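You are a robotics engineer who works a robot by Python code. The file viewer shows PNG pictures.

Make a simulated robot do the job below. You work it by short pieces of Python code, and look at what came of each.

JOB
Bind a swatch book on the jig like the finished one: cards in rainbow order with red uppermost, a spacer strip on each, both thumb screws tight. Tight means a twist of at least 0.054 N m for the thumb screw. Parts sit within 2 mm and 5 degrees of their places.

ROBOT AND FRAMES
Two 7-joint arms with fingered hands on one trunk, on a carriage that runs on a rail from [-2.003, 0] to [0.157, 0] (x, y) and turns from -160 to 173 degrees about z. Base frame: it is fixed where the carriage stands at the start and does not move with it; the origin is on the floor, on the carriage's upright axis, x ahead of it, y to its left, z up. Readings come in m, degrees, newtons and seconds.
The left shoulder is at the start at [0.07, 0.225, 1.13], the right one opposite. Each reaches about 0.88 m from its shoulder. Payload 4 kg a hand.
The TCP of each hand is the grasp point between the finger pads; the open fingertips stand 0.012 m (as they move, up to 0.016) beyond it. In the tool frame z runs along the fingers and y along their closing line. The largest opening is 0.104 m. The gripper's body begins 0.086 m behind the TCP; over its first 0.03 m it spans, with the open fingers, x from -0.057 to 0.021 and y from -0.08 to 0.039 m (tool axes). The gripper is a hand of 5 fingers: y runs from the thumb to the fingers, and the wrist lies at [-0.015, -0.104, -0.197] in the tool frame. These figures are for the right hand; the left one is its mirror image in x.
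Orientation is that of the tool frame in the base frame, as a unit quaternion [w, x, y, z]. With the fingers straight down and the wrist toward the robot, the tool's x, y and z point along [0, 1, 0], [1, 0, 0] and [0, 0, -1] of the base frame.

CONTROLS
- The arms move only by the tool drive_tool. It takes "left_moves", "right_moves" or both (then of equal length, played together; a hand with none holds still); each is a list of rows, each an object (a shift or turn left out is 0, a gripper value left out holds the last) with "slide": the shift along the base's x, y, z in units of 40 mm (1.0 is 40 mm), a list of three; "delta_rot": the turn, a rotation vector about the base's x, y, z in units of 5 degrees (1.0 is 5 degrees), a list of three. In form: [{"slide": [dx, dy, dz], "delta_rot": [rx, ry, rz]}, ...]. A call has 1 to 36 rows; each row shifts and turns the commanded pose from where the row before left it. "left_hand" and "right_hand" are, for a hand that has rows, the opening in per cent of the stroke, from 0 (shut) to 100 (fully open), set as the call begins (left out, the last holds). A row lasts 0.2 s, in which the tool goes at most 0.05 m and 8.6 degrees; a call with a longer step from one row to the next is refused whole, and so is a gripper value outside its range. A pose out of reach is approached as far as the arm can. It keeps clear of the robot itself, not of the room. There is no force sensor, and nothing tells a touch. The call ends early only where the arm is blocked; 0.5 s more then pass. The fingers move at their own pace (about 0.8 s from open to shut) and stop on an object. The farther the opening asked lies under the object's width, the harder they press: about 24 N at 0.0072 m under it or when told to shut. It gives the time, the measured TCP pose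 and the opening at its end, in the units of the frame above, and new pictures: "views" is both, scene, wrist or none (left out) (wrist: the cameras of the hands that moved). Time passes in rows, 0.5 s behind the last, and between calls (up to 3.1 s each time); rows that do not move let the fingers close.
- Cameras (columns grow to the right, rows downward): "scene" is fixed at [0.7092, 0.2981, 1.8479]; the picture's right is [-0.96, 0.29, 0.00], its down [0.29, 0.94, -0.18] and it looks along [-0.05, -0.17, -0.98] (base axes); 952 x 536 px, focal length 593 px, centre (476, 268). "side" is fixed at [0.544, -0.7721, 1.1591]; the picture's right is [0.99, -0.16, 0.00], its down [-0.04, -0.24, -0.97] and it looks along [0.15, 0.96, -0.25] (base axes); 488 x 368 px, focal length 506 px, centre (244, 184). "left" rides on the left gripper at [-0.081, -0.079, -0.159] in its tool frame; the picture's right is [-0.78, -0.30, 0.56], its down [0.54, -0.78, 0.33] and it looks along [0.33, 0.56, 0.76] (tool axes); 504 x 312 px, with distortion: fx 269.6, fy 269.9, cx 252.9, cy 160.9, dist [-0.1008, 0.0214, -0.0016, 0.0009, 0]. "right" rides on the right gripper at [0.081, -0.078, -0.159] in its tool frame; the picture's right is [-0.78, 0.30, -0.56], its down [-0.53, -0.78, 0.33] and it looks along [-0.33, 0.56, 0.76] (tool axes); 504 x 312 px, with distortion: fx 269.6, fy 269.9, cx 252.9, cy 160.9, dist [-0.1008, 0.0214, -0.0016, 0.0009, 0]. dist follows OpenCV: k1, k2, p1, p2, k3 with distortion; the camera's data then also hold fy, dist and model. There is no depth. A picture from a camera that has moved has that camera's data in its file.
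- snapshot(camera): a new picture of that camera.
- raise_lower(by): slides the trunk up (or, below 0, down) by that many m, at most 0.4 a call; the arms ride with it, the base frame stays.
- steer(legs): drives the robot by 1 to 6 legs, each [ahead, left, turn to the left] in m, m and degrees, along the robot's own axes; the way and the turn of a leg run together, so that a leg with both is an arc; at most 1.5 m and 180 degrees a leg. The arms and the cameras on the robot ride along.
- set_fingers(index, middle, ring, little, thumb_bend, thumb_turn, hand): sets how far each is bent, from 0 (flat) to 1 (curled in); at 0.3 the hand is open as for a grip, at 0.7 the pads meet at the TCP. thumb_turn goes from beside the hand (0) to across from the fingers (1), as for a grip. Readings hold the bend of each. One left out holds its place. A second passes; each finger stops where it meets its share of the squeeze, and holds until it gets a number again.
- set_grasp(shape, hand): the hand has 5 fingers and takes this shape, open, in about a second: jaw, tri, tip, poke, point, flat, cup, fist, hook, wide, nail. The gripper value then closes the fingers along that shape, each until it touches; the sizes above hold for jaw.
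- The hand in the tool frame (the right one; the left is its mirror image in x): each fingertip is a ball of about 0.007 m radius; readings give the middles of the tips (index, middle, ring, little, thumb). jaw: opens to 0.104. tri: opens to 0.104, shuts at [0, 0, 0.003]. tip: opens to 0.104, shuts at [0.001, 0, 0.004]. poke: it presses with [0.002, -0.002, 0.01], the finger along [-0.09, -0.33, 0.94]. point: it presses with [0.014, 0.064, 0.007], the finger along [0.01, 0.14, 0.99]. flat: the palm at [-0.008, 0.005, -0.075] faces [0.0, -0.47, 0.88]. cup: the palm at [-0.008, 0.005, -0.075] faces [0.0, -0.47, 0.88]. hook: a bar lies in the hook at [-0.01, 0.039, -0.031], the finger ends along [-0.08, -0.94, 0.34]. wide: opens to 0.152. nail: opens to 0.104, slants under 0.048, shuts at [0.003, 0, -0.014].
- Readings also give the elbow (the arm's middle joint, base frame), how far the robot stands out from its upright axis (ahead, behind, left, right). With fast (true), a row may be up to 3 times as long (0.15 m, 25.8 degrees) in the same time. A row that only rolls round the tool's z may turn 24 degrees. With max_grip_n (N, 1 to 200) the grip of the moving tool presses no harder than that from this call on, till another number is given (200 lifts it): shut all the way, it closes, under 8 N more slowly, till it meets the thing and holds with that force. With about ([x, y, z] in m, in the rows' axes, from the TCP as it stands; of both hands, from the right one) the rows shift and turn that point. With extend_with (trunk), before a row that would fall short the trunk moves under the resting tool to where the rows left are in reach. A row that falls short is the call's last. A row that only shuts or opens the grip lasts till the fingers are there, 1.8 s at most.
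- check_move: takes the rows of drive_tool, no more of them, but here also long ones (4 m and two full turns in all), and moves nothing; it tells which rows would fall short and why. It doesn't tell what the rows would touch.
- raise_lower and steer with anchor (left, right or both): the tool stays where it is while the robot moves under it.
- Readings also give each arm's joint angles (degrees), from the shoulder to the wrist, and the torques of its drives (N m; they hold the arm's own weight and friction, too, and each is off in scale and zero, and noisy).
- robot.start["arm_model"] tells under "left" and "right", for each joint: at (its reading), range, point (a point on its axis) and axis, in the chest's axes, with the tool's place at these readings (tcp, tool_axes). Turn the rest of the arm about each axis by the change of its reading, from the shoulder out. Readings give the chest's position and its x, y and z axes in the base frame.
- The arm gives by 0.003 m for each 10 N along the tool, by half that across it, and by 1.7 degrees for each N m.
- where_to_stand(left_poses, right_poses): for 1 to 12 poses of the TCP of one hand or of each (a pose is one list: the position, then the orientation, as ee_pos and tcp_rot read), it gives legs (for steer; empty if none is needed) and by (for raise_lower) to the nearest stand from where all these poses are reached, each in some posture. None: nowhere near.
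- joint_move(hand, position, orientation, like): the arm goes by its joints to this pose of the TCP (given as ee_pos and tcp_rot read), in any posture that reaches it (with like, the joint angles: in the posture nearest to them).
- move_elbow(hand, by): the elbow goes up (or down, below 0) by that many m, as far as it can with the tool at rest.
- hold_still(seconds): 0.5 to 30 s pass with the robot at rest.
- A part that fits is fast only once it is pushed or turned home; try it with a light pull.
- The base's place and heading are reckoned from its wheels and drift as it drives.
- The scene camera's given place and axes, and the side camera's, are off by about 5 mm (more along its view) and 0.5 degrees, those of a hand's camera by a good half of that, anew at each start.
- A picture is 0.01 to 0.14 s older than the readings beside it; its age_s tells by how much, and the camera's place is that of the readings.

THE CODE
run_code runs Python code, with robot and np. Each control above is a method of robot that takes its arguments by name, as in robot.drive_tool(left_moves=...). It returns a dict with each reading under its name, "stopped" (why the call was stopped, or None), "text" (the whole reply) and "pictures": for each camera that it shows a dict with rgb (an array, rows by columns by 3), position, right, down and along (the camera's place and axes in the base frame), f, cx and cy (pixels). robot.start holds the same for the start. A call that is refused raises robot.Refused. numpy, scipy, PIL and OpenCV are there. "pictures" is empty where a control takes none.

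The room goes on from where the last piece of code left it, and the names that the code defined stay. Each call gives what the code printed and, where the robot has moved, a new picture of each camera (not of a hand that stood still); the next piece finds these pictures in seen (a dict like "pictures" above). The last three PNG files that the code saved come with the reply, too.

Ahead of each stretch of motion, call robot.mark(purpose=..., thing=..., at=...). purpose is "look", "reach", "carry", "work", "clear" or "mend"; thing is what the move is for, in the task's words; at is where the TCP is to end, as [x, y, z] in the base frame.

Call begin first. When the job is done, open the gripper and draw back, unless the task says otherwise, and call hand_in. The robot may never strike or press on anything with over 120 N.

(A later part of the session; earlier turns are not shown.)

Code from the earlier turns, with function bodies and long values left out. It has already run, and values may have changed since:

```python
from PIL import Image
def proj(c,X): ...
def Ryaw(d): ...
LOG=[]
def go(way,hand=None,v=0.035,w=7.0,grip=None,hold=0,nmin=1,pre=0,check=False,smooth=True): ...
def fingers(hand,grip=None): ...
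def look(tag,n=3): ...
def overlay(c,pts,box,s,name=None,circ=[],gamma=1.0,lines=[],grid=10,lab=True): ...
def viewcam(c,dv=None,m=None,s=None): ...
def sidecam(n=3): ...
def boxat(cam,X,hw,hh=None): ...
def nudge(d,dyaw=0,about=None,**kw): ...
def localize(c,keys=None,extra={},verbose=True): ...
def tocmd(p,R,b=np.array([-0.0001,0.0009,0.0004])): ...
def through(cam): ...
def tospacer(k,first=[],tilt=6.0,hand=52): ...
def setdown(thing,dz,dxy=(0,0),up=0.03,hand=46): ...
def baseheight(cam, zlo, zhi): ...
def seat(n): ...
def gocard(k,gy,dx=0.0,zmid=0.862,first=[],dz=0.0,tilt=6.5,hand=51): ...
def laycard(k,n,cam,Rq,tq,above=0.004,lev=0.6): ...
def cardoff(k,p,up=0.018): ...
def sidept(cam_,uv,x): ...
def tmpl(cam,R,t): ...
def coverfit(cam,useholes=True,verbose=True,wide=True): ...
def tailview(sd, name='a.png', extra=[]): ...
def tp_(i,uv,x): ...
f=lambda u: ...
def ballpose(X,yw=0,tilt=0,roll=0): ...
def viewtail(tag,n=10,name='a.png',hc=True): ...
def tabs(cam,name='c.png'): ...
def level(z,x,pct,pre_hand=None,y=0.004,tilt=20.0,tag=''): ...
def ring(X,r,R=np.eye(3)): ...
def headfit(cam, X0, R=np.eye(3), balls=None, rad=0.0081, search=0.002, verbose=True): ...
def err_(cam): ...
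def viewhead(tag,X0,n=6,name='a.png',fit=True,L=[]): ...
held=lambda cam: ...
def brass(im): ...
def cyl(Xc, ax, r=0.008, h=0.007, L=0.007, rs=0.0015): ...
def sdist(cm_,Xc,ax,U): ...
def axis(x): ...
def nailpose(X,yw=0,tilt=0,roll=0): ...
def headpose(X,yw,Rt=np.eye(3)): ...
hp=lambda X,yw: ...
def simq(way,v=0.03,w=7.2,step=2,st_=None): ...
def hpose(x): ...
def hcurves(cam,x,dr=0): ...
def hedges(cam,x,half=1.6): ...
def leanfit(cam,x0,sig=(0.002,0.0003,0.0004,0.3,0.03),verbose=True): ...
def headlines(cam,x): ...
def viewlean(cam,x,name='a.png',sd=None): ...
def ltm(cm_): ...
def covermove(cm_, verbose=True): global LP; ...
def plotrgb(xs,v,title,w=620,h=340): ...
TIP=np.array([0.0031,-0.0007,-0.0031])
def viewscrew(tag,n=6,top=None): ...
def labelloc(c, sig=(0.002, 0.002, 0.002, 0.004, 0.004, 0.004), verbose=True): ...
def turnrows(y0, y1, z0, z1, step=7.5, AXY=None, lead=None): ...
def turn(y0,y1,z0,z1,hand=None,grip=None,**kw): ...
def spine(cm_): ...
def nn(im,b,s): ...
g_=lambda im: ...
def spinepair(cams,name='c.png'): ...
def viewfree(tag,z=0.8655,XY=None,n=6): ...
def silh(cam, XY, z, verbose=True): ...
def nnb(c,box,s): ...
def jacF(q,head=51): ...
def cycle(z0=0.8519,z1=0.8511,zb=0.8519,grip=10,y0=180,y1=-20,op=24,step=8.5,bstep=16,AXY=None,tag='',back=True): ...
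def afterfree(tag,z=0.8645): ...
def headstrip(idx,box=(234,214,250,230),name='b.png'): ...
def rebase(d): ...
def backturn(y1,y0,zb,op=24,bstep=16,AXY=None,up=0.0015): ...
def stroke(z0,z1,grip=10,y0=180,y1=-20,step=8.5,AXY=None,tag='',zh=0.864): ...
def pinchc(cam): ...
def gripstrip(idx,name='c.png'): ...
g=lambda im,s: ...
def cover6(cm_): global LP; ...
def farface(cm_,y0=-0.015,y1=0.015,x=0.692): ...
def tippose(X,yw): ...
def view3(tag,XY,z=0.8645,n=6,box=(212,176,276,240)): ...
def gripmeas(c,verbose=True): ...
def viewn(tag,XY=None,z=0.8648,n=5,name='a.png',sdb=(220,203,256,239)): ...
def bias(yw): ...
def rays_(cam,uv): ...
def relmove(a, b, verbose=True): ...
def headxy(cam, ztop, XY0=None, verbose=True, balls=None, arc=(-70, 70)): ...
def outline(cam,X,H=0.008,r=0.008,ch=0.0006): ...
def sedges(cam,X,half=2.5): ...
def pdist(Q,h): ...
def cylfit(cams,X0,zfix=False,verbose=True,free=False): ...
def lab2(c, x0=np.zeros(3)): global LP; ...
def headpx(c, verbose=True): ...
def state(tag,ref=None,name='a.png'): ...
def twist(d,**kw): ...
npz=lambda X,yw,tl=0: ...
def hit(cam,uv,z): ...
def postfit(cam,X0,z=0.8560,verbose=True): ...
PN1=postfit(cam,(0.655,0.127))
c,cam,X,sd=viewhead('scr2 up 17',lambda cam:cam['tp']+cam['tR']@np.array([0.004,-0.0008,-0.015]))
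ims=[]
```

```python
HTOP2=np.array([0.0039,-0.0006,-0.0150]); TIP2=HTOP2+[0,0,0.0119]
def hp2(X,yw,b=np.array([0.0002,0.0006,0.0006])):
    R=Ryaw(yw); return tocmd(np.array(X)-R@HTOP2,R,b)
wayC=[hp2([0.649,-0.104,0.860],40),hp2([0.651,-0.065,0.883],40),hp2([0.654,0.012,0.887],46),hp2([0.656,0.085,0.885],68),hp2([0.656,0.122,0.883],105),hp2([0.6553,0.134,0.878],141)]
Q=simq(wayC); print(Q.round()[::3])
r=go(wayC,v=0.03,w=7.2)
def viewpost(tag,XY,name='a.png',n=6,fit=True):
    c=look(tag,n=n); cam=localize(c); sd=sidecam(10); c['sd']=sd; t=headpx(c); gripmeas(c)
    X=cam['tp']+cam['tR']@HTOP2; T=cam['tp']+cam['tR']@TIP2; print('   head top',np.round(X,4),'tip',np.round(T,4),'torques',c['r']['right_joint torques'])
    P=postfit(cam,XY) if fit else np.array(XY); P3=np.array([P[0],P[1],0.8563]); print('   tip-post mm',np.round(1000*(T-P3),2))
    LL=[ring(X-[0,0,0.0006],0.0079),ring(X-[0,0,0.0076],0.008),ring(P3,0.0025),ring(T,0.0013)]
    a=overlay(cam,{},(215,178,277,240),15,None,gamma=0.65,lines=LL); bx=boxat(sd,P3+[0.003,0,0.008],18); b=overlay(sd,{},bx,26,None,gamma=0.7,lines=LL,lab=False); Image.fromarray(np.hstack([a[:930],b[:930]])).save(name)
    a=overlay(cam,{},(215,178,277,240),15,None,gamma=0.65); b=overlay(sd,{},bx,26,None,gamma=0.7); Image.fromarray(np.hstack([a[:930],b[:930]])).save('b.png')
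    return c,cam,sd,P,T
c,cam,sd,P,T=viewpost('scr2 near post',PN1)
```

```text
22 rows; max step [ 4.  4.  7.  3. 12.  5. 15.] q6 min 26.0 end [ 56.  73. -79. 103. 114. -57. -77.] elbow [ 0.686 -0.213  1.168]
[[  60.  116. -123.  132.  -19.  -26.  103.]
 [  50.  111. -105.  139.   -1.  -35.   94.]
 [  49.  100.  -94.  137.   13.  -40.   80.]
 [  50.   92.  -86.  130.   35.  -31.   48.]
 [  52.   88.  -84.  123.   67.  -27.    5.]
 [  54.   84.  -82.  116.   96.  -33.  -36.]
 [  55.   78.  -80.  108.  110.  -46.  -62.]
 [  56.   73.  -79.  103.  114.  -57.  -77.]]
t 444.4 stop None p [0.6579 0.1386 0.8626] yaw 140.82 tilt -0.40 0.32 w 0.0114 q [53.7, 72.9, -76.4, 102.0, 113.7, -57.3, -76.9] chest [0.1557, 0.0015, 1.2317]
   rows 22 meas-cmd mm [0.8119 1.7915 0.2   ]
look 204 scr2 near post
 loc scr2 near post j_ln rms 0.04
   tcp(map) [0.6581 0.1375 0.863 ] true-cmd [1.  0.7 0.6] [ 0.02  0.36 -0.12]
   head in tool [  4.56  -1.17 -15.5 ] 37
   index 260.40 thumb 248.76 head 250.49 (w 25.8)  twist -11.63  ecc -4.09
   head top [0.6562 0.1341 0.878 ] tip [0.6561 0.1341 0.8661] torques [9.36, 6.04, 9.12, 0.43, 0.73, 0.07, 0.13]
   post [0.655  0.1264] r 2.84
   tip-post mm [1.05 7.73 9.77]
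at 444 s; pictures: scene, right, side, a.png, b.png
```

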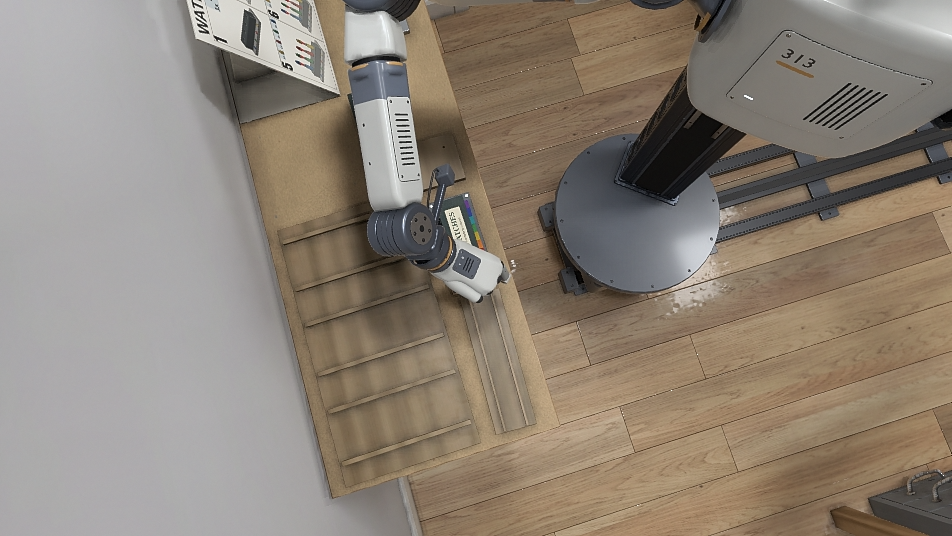

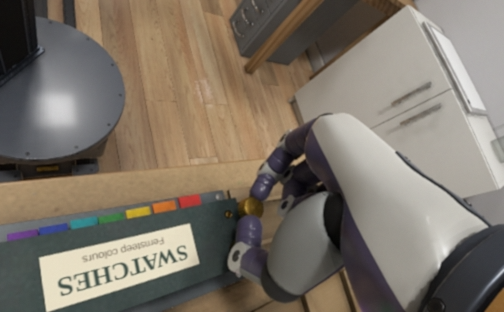

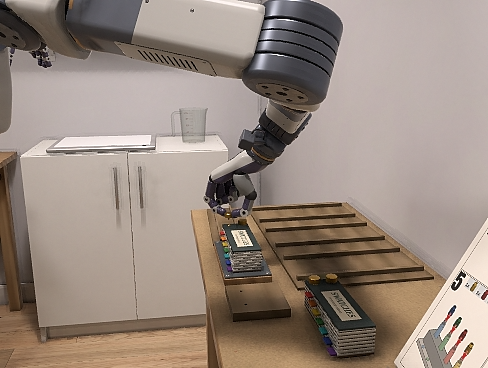

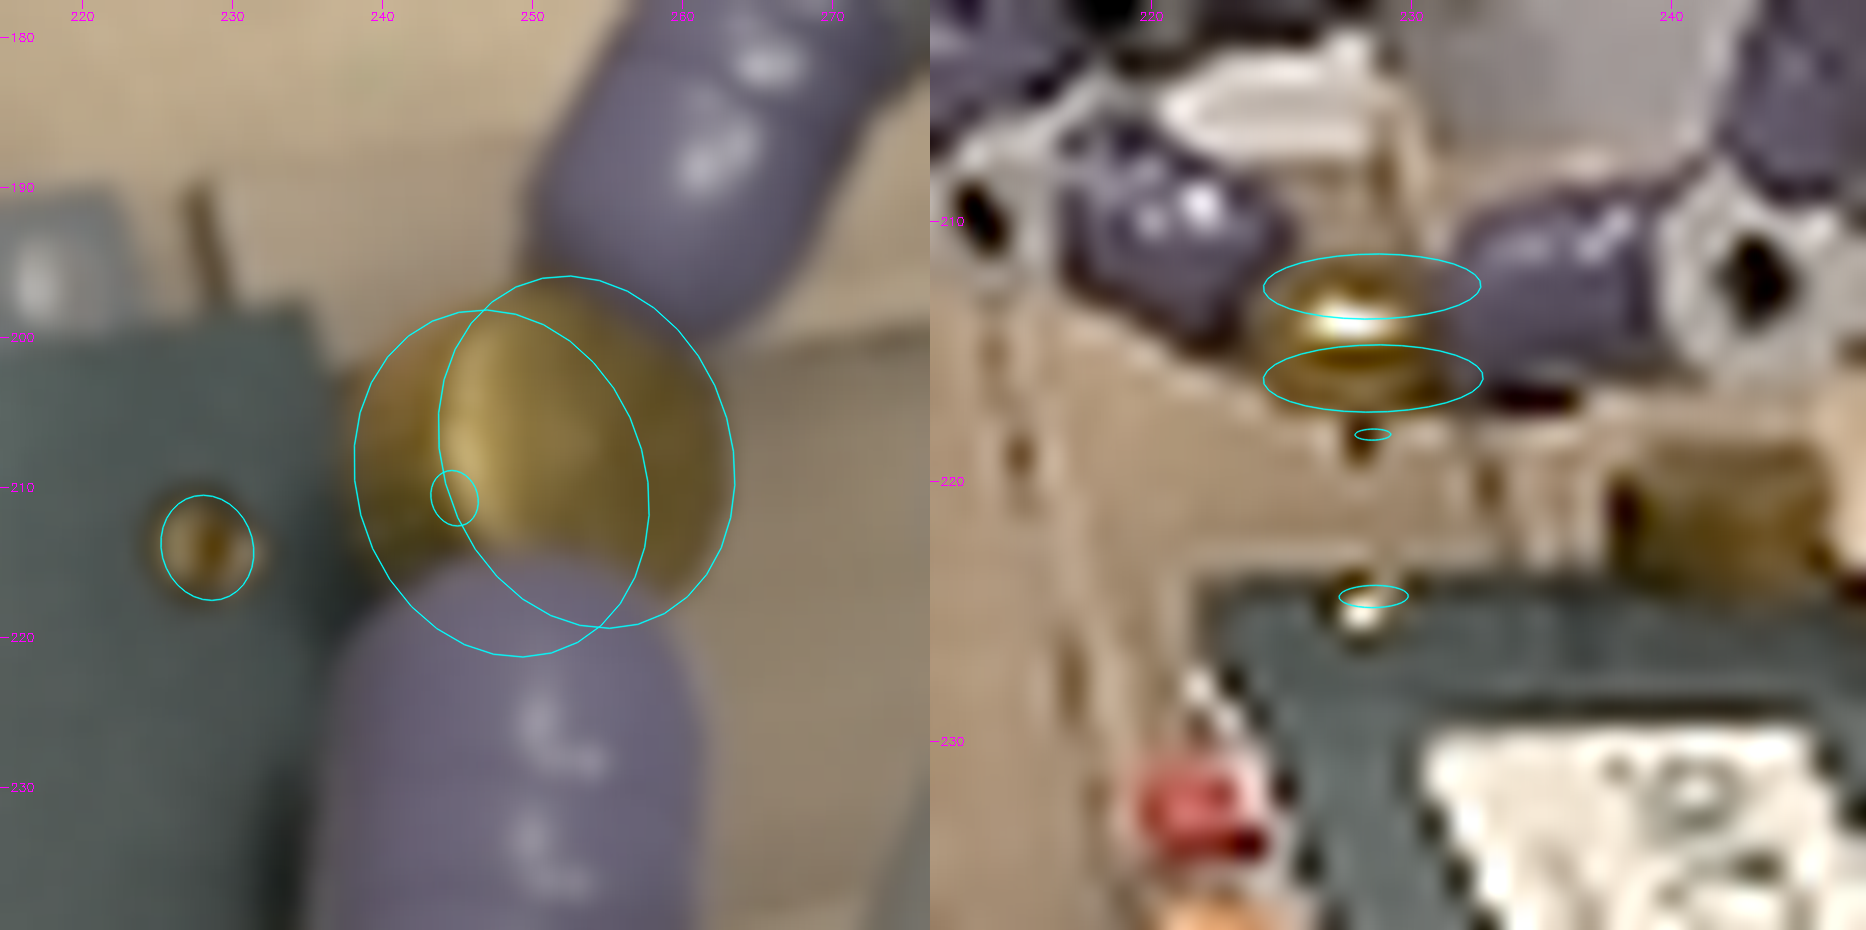

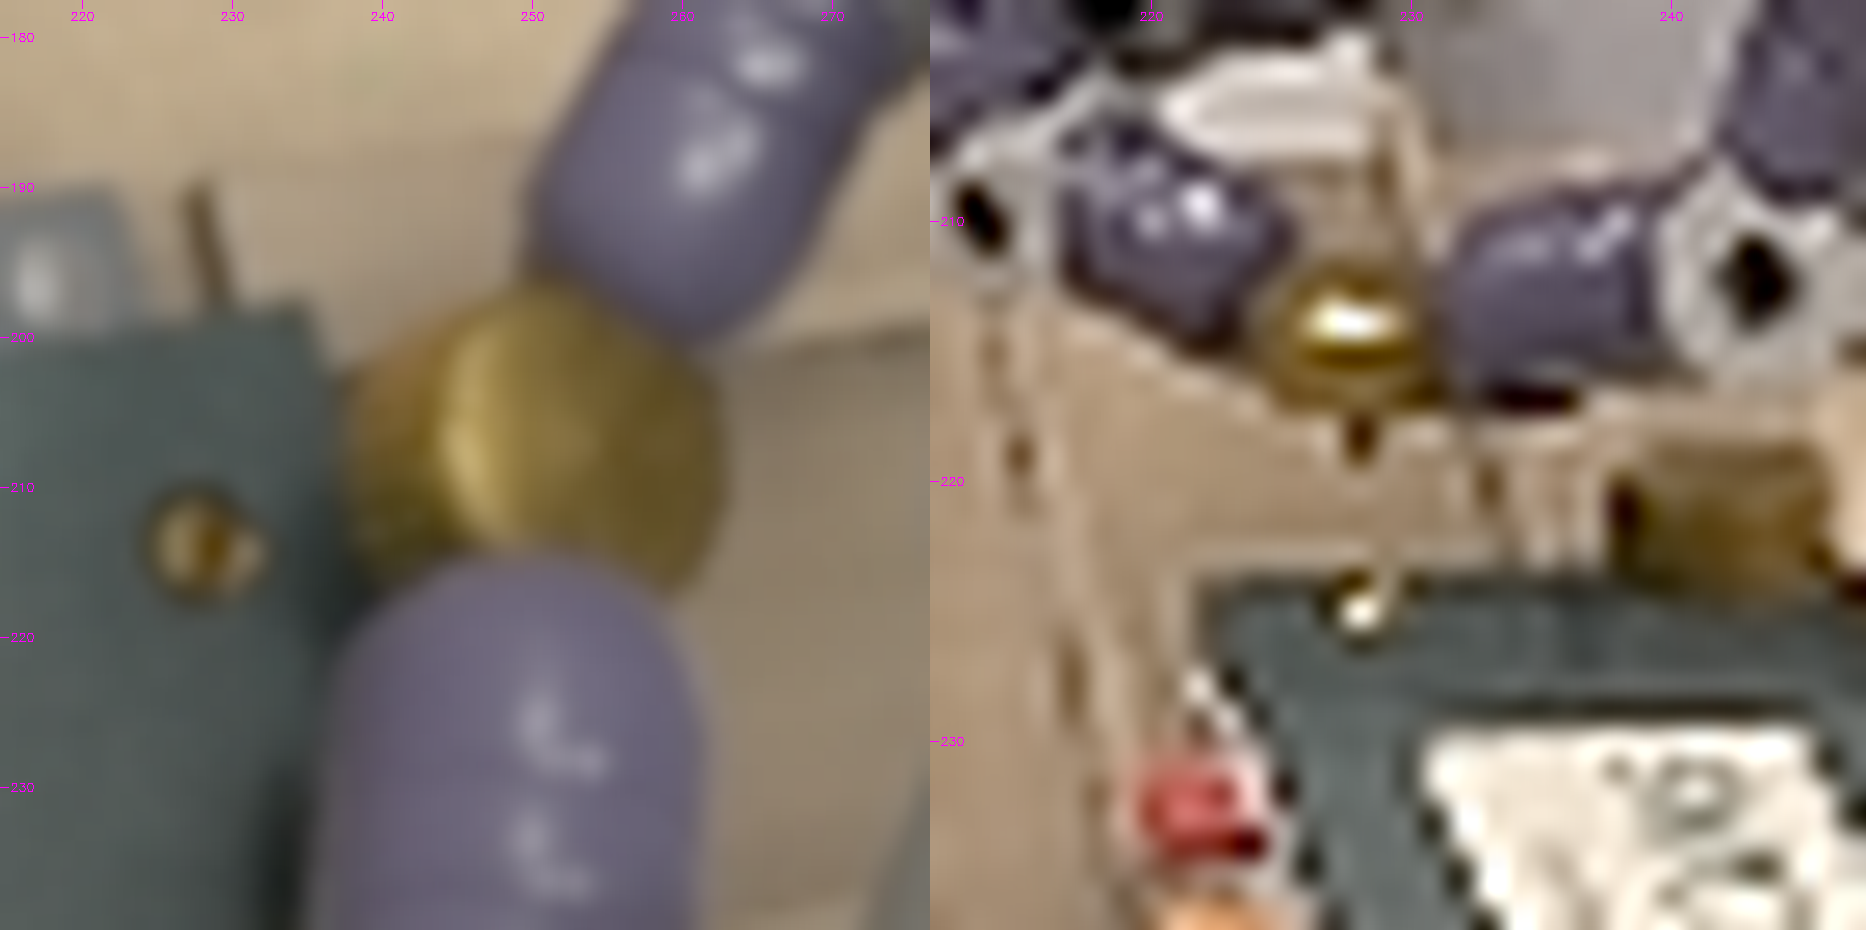

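```python
HTOP2=np.array([0.00405,-0.0006,-0.0150]); TIP2=HTOP2+[0,0,0.0119]
PN2=P.copy(); cRefA=c; camRefA=cam
r=nudge([-0.00095,-0.0076,-0.0063],v=0.005)
c,cam,sd,P,T=viewpost('scr2 over post',PN2,fit=False); x_=relmove(cRefA,c)
```

```text
t 445.3 stop None p [0.6586 0.1301 0.8567] yaw 140.67 tilt -0.40 0.32 w 0.0114 q [52.6, 73.6, -76.6, 102.2, 113.9, -56.4, -77.9] chest [0.1557, 0.0015, 1.2317]
   rows 3 meas-cmd mm [2.4619 0.8915 0.6   ]
look 205 scr2 over post
 loc scr2 over post j_ln rms 0.04
   tcp(map) [0.6572 0.1302 0.8567] true-cmd [1.  1.  0.6] [ 0.03  0.36 -0.22]
   head in tool [  4.71  -0.63 -15.49] 36
   index 260.39 thumb 248.73 head 250.68 (w 25.3)  twist -11.66  ecc -3.88
   head top [0.6552 0.1266 0.8717] tip [0.6551 0.1266 0.8598] torques [7.66, 6.94, 8.75, 1.56, 0.69, 0.27, 0.03]
   tip-post mm [0.07 0.26 3.52]
   hand moved mm [ 1.53 -3.97 -2.9 ] deg [-0.259 -0.006 -0.026] +- 0.020 n 233 e 0.285
at 445 s; pictures: scene, right, side, a.png, b.png
```

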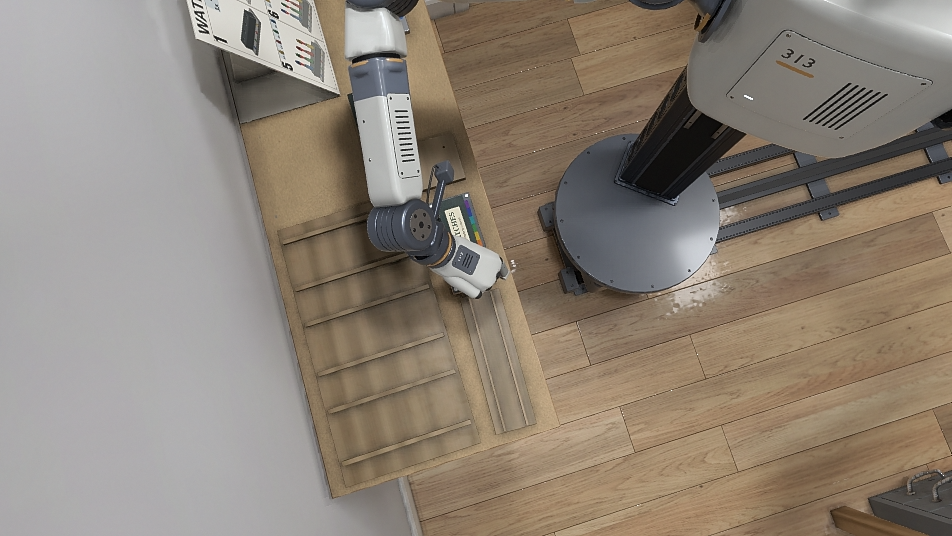

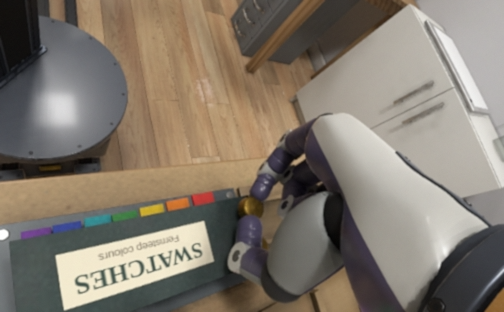

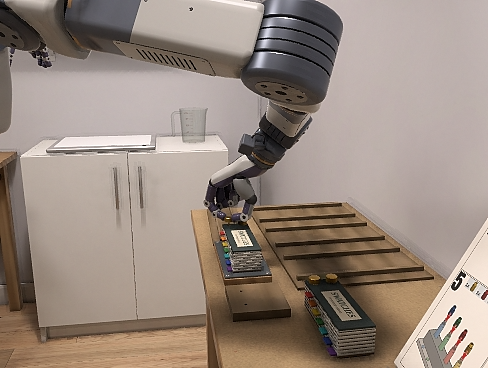

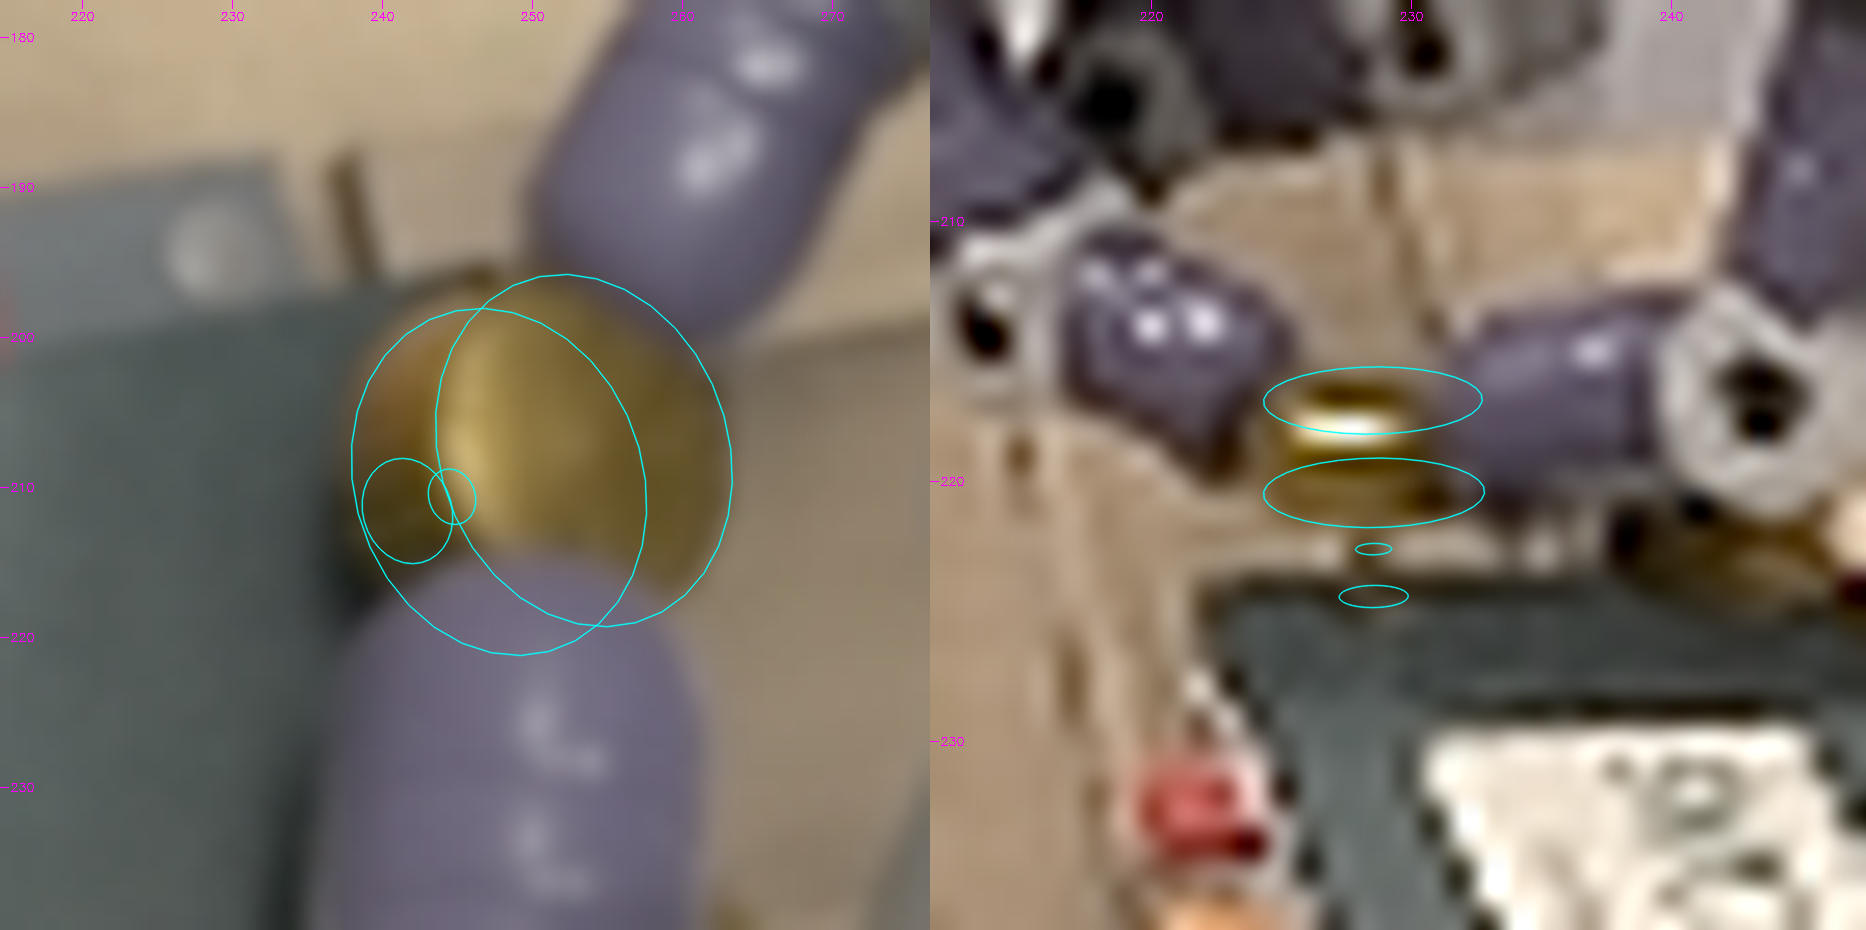

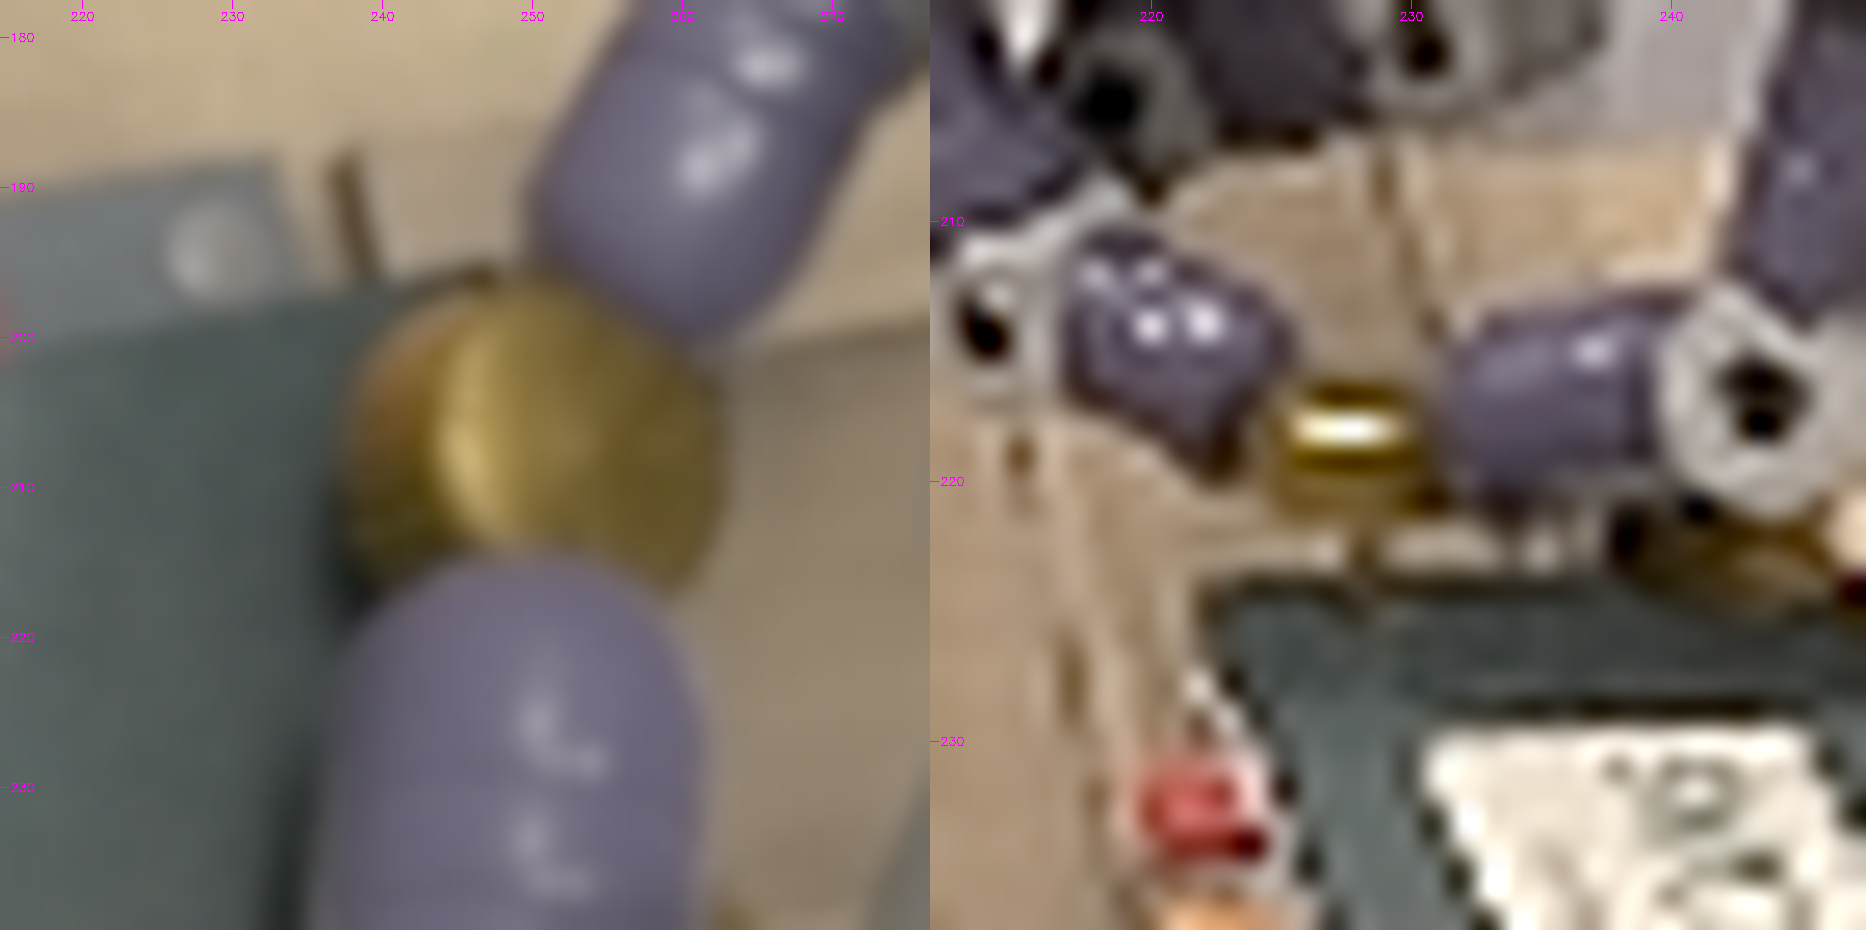

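```python
xa=covermove(camRefA); xb=covermove(cam); print('drift of cover between looks (mm)',1000*(xb-xa)[:2])
print(np.round(cam['tp']-camRefA['tp'],5))
# same for screw 1, for comparison
for i in (147,148,149):
    k=viewcam(LOG[i]); print(i,'tip',np.round(k['tp']+k['tR']@TIP,4)); headpx(LOG[i]); covermove(k)
postfit(viewcam(LOG[147]),(0.681,0.127))
```

```text
cover moved [-1.36 -0.97] yaw 0.26 n 7621 cost/n 0.20
   cover moved [-1.46 -1.03] yaw 0.27 n 7659 cost/n 0.20
drift of cover between looks (mm) [-0.1079 -0.064 ]
[-0.0009 -0.0073 -0.0063]
147 tip [0.6825 0.1359 0.8652]
   head in tool [  3.34  -2.38 -15.5 ] 36
   cover moved [0. 0.] yaw 0.00 n 7776 cost/n 0.00
148 tip [0.6804 0.128  0.8573]
   head in tool [  2.74  -2.08 -15.39] 36
   cover moved [-0.06 -0.24] yaw 0.05 n 7776 cost/n 0.06
149 tip [0.6803 0.1273 0.8546]
   head in tool [  3.55  -2.39 -15.5 ] 36
   cover moved [-0.46 -0.66] yaw 0.13 n 7776 cost/n 0.07
   post [0.6821 0.1271] r 2.86
at 445 s; pictures: none, as the robot has not moved
```

```python
r=nudge([0,-0.0002,-0.0058],v=0.002)
c,cam,sd,P,T=viewpost('scr2 entered',PN2,fit=False); covermove(cam)
```

```text
t 446.1 stop None p [0.6571 0.1308 0.8523] yaw 140.67 tilt -0.40 0.32 w 0.0119 q [52.2, 73.4, -76.7, 101.8, 113.8, -56.1, -78.3] chest [0.1552, 0.0013, 1.2318]
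   rows 4 meas-cmd mm [0.9619 1.7915 2.    ]
look 206 scr2 entered
 loc scr2 entered j_ln rms 0.04
   tcp(map) [0.6567 0.1308 0.852 ] true-cmd [0.6 1.7 1.7] [ 0.03  0.37 -0.23]
   head in tool [  4.14   0.34 -15.49] 36
   index 260.65 thumb 249.18 head 251.70 (w 25.3)  twist -11.48  ecc -3.22
   head top [0.6547 0.1272 0.867 ] tip [0.6546 0.1272 0.8551] torques [7.14, 6.32, 6.64, 0.21, 0.25, -0.07, 0.06]
   tip-post mm [-0.39  0.85 -1.22]
   cover moved [-1.63 -0.61] yaw 0.30 n 7600 cost/n 0.18
at 446 s; pictures: scene, right, side, a.png, b.png
```

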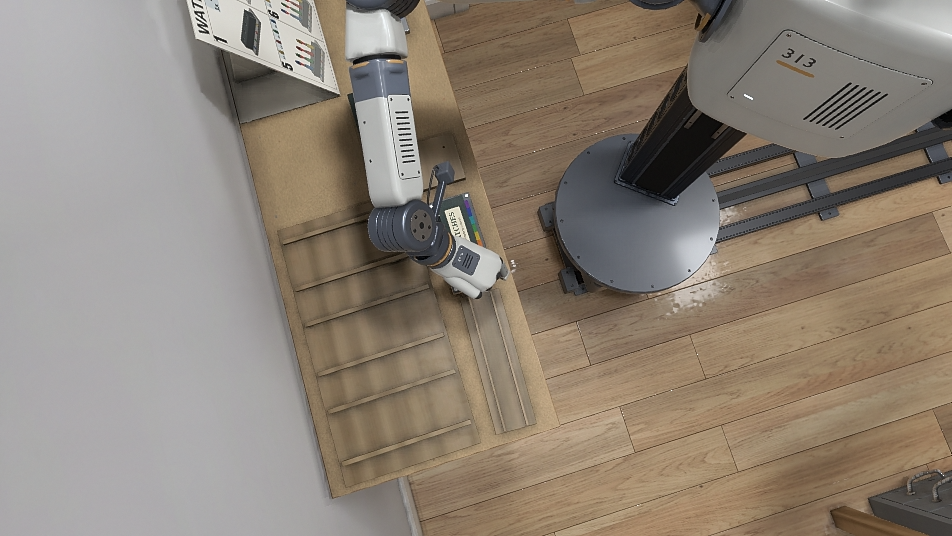

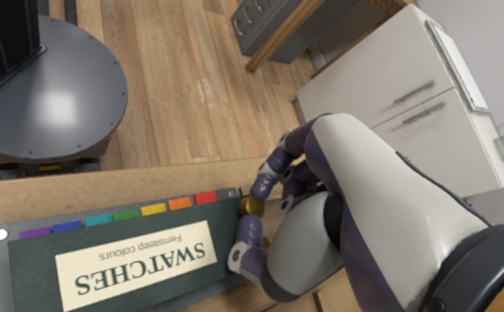

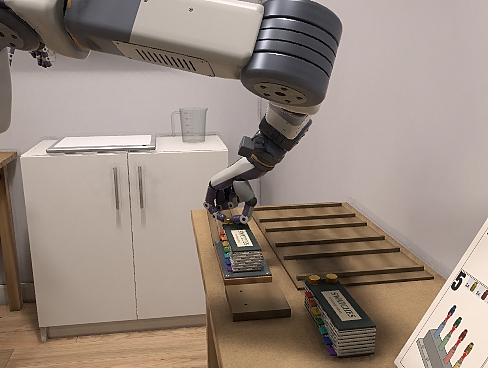

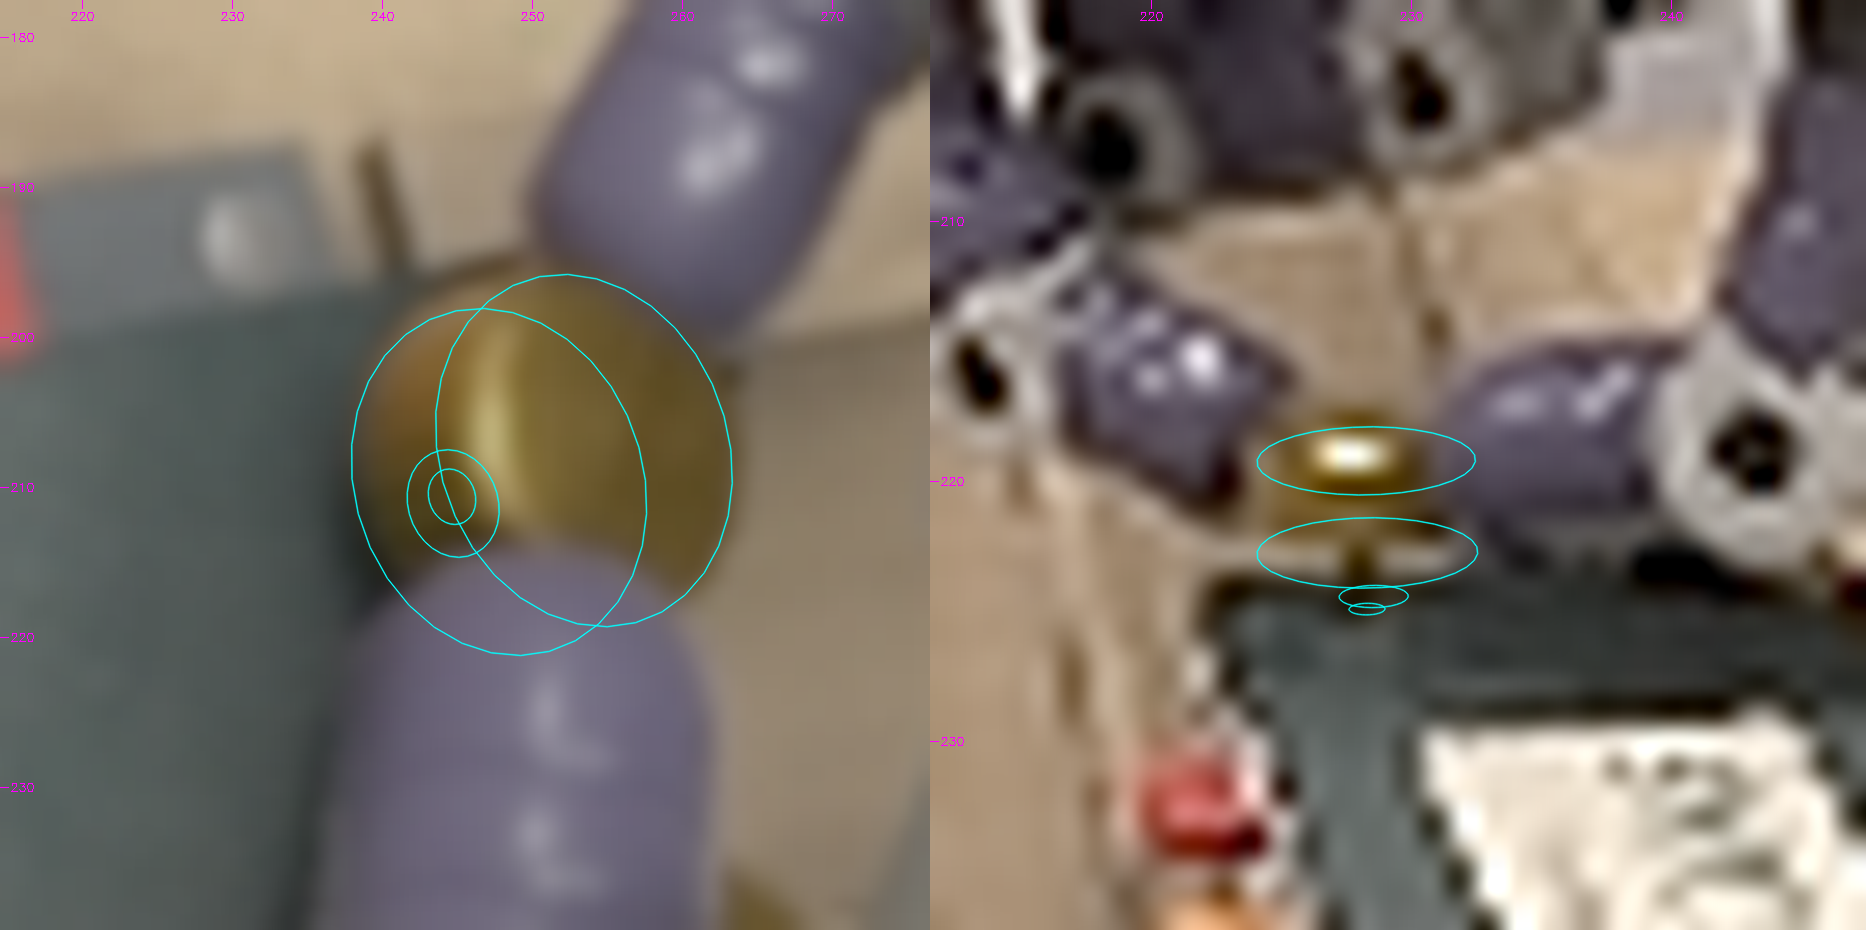

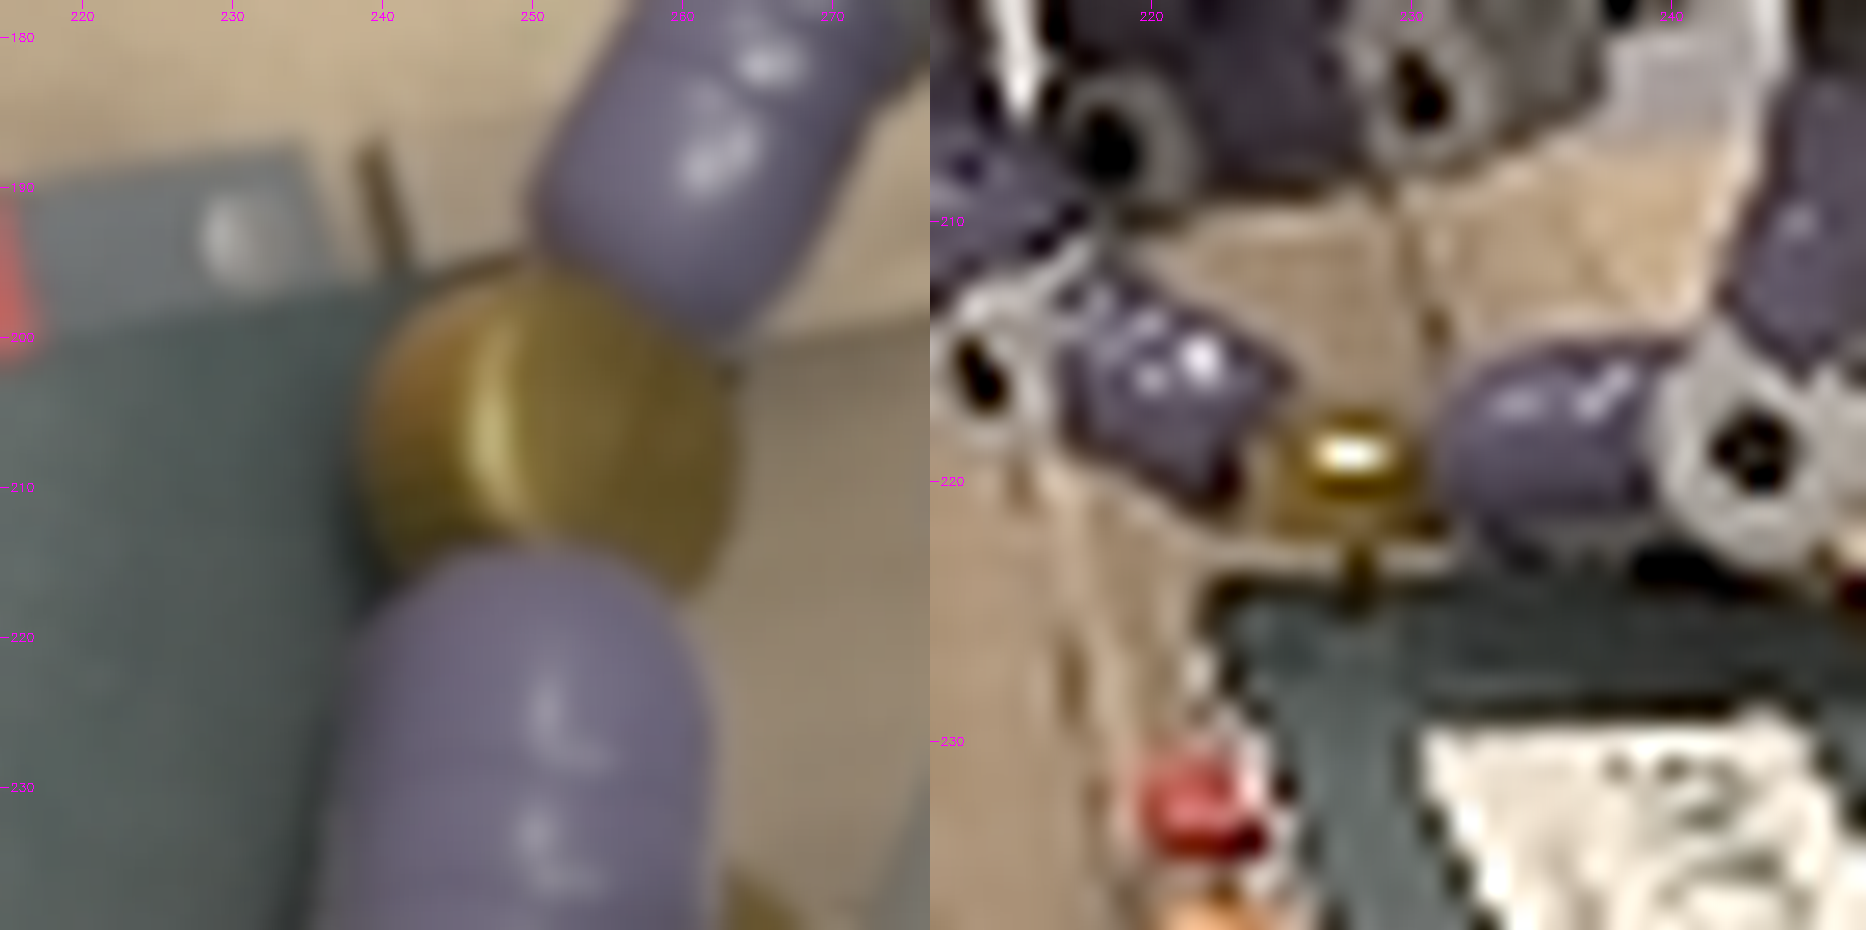

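```python
c206=c; cam206=cam; sd206=sd
np.set_printoptions(linewidth=220,suppress=True)
for i in (199,204,205,206):
    s_=LOG[i]['sd']['rgb'].astype(float); print(i,LOG[i]['tag']); print('    ',np.arange(222,235))
    for row in range(216,228): print(row,np.round(s_[row,222:235].mean(1)).astype(int),np.round(s_[row,222:235,0]-s_[row,222:235,2]).astype(int))
ims=[overlay(viewcam(LOG[i]),{},(230,188,270,222),15,None,gamma=0.6) for i in (205,206,191)]
ims2=[overlay(viewcam(LOG[i]),{},(230,188,270,222),15,None,gamma=0.6) for i in (147,148,149)]
Image.fromarray(np.vstack([np.hstack(ims),np.hstack(ims2)])).save('a.png')
```

```text
199 off screw 1
     [222 223 224 225 226 227 228 229 230 231 232 233 234]
216 [120 119 115 112 111 106 104  97 103  93  90 120  92] [61 60 60 58 58 55 54 52 50 48 48 50 50]
217 [123 119 118 115 115 108 104 100 104 105  70 125 103] [60 60 59 59 57 56 54 52 51 49 48 49 52]
218 [118 116 114 111 115 110 107 103 104 107  75  94 102] [60 60 59 58 58 56 54 53 52 50 48 49 52]
219 [118 115 114 112 112 109 107 108 103 104  95  95 109] [60 59 59 58 58 56 55 54 53 51 48 48 51]
220 [115 112 112 111 111 110 106 104 105 105 111  40 113] [59 59 58 58 57 56 55 54 54 52 50 48 50]
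221 [109 109 105 106 104 104 103 102 103 100 106  58 102] [58 58 57 57 57 56 55 54 54 53 50 48 49]
222 [109 106 103 102 101 101  99  98 100  98 108  94  80] [55 54 53 54 53 53 52 51 49 48 46 44 44]
223 [117 115 117 116 115 118 114  98 102 101 106 100  63] [48 42 39 39 39 41 44 42 37 33 31 29 28]
224 [72 73 55 58 58 55 46 77 52 58 53 55 59] [35 23 16 14 16 24 35 35 23 14 11 10  9]
225 [ 55  62  67  68  71  32 145 122  63  68  69  68  65] [27  9  0 -2  2 14 29 30 14  2 -1 -1 -1]
226 [53 67 72 68 69 70 60 60 61 68 72 73 71] [25  6 -4 -6 -4  4 14 14  5 -2 -4 -3 -3]
227 [86 40 70 69 69 72 69 73 74 75 75 71 72] [28  9 -2 -5 -5 -3  0  0 -2 -4 -4 -3 -3]
204 scr2 near post
     [222 223 224 225 226 227 228 229 230 231 232 233 234]
216 [132  87  63  49  58  56  57  54  40  25  49  31  30] [44 41 48 60 68 68 65 60 49 31 13  4  3]
217 [127 129 135  63  52  53  57  50  29  25  34  18   3] [56 54 56 60 63 63 60 56 50 37 23 16  9]
218 [117 114 117 120 128 122  17  75 129 135  75  97 109] [60 58 58 59 59 56 37 52 50 44 37 33 36]
219 [116 113 112 109 112 124  34 102 108 106  90  83 114] [60 59 58 58 57 54 51 51 51 50 46 44 48]
220 [113 111 112 110 111 114 114 110 105 104 116  42 113] [59 58 58 58 57 55 53 53 53 52 49 48 51]
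221 [107 108 107 102 103 103 102 101 100  96 110  58 102] [58 57 57 57 57 56 55 54 53 52 50 48 50]
222 [105 106 103 101 101 102  99 100 100  98 104  90  83] [55 54 53 53 54 54 53 52 50 48 46 44 44]
223 [116 116 114 119 119 120 114  94 101 100 106  85  62] [48 43 39 38 40 44 49 47 40 35 32 29 29]
224 [ 67  58  37  39  37  27  27 101  26  34  30  31  35] [37 25 17 15 19 31 45 44 28 16 12 10 10]
225 [ 51  40  53  53  53  26 238  94  54  48  50  50  45] [28 11  2  0  6 22 38 37 17  4  0  0  0]
226 [56 51 60 53 54 48 43 40 43 49 51 56 48] [26  8 -2 -3  0 10 20 17  6 -1 -2 -3 -2]
227 [86 36 55 54 54 56 53 56 56 57 54 54 54] [29 11  0 -3 -3  0  2  2 -1 -2 -3 -3 -2]
205 scr2 over post
     [222 223 224 225 226 227 228 229 230 231 232 233 234]
216 [63 50 41 46 58 60 69 67 77 77 65 87 91] [-3 -1  7 22 38 47 49 47 37 18  1 -7 -9]
217 [48 26 27 68 64 30 30 33 43 57 60 62 61] [ 2  7 21 43 60 55 55 54 40 17  0 -7 -7]
218 [ 34  13  52  52 182 241 251 149  58  38  51  54  53] [ 8 14 33 57 75 41 12 60 44 19  1 -5 -6]
219 [20 10 49 49 39 35 33 32 23 31 40 43 42] [19 21 40 60 72 63 60 58 43 22  4 -3 -4]
220 [45 38 63 49 55 52 48 42 31 22 50 30 29] [35 36 46 58 65 64 60 53 42 26 10  2  1]
221 [121 114 100  59  47  52  53  45  23  13  33  17  11] [48 47 51 57 60 60 56 51 44 28 21 12  9]
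222 [ 96  97 101  97  92  99  55  64  99 106 110  63  34] [52 50 51 52 54 52 49 46 44 39 31 23 20]
223 [110 108 109 111 112 125  32  62 107 101 105  98  60] [47 42 38 38 38 37 36 34 34 32 29 23 19]
224 [61 46 20 24 23 22 35 20 19 17 15 18 20] [38 25 18 16 16 19 22 21 18 15 13 11  9]
225 [36 26 40 38 41 24 24 47 46 32 32 32 29] [29 12  3  1  2  7 13 13  8  3  2  1  1]
226 [56 40 48 43 42 45 39 44 35 37 35 36 34] [27  8 -1 -3 -2  1  5  5  2 -1 -2 -2 -1]
227 [83 30 43 41 40 46 43 47 39 39 36 33 35] [29 11  0 -3 -3 -2 -1 -1 -2 -2 -2 -2 -1]
206 scr2 entered
     [222 223 224 225 226 227 228 229 230 231 232 233 234]
216 [159  84  55  31  90 107 104 102  98  79  93  63  65] [-5 -4  2 17 35 46 48 47 41 30 16  5 -2]
217 [ 61  54  42  57  77  78  79  78  92  84  65  84 127] [-5 -3  6 22 40 50 52 48 38 20  3 -5 -8]
218 [54 37 43 49 67 70 50 55 65 64 68 72 68] [-2  4 19 37 55 66 66 56 38 15 -2 -8 -8]
219 [ 42  19  77  57  68 222 246 111  35  54  54  58  55] [ 2 12 33 53 69 75 26 63 39 13 -3 -8 -7]
220 [24  4 68 64 48 36 34 29 25 44 43 48 46] [ 8 12 41 60 70 66 62 54 38 15 -1 -5 -5]
221 [17 23 65 60 55 52 52 42 32 31 34 33 33] [20 27 44 59 65 65 60 53 38 19  4 -2 -2]
222 [91 66 83 59 53 55 55 43 29 17 51 20 27] [36 36 44 53 56 55 51 46 37 22  8  0  0]
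223 [109 110 108 113 101  87  19  74 100  96  50  34  11] [42 35 35 37 38 37 35 34 27 18  7  1  1]
224 [62 10 14 21 25 29  8 24 22 18 20 25 27] [35 20 16 15 15 17 16 19 14  8  3  0  0]
225 [37 16 45 36 32 17 11 32 28 30 26 26 23] [28 11  3  1  1  5 10 10  5  1  0 -1  0]
226 [52 30 50 37 41 50 49 50 31 34 30 29 29] [26  8 -1 -3 -3  0  3  3  1 -1 -2 -1 -1]
227 [149  22  34  37  37  51  48  48  37  38  31  25  29] [28 11  0 -3 -4 -3 -2 -1 -1 -2 -2 -1 -1]
at 446 s; pictures: a.png
```

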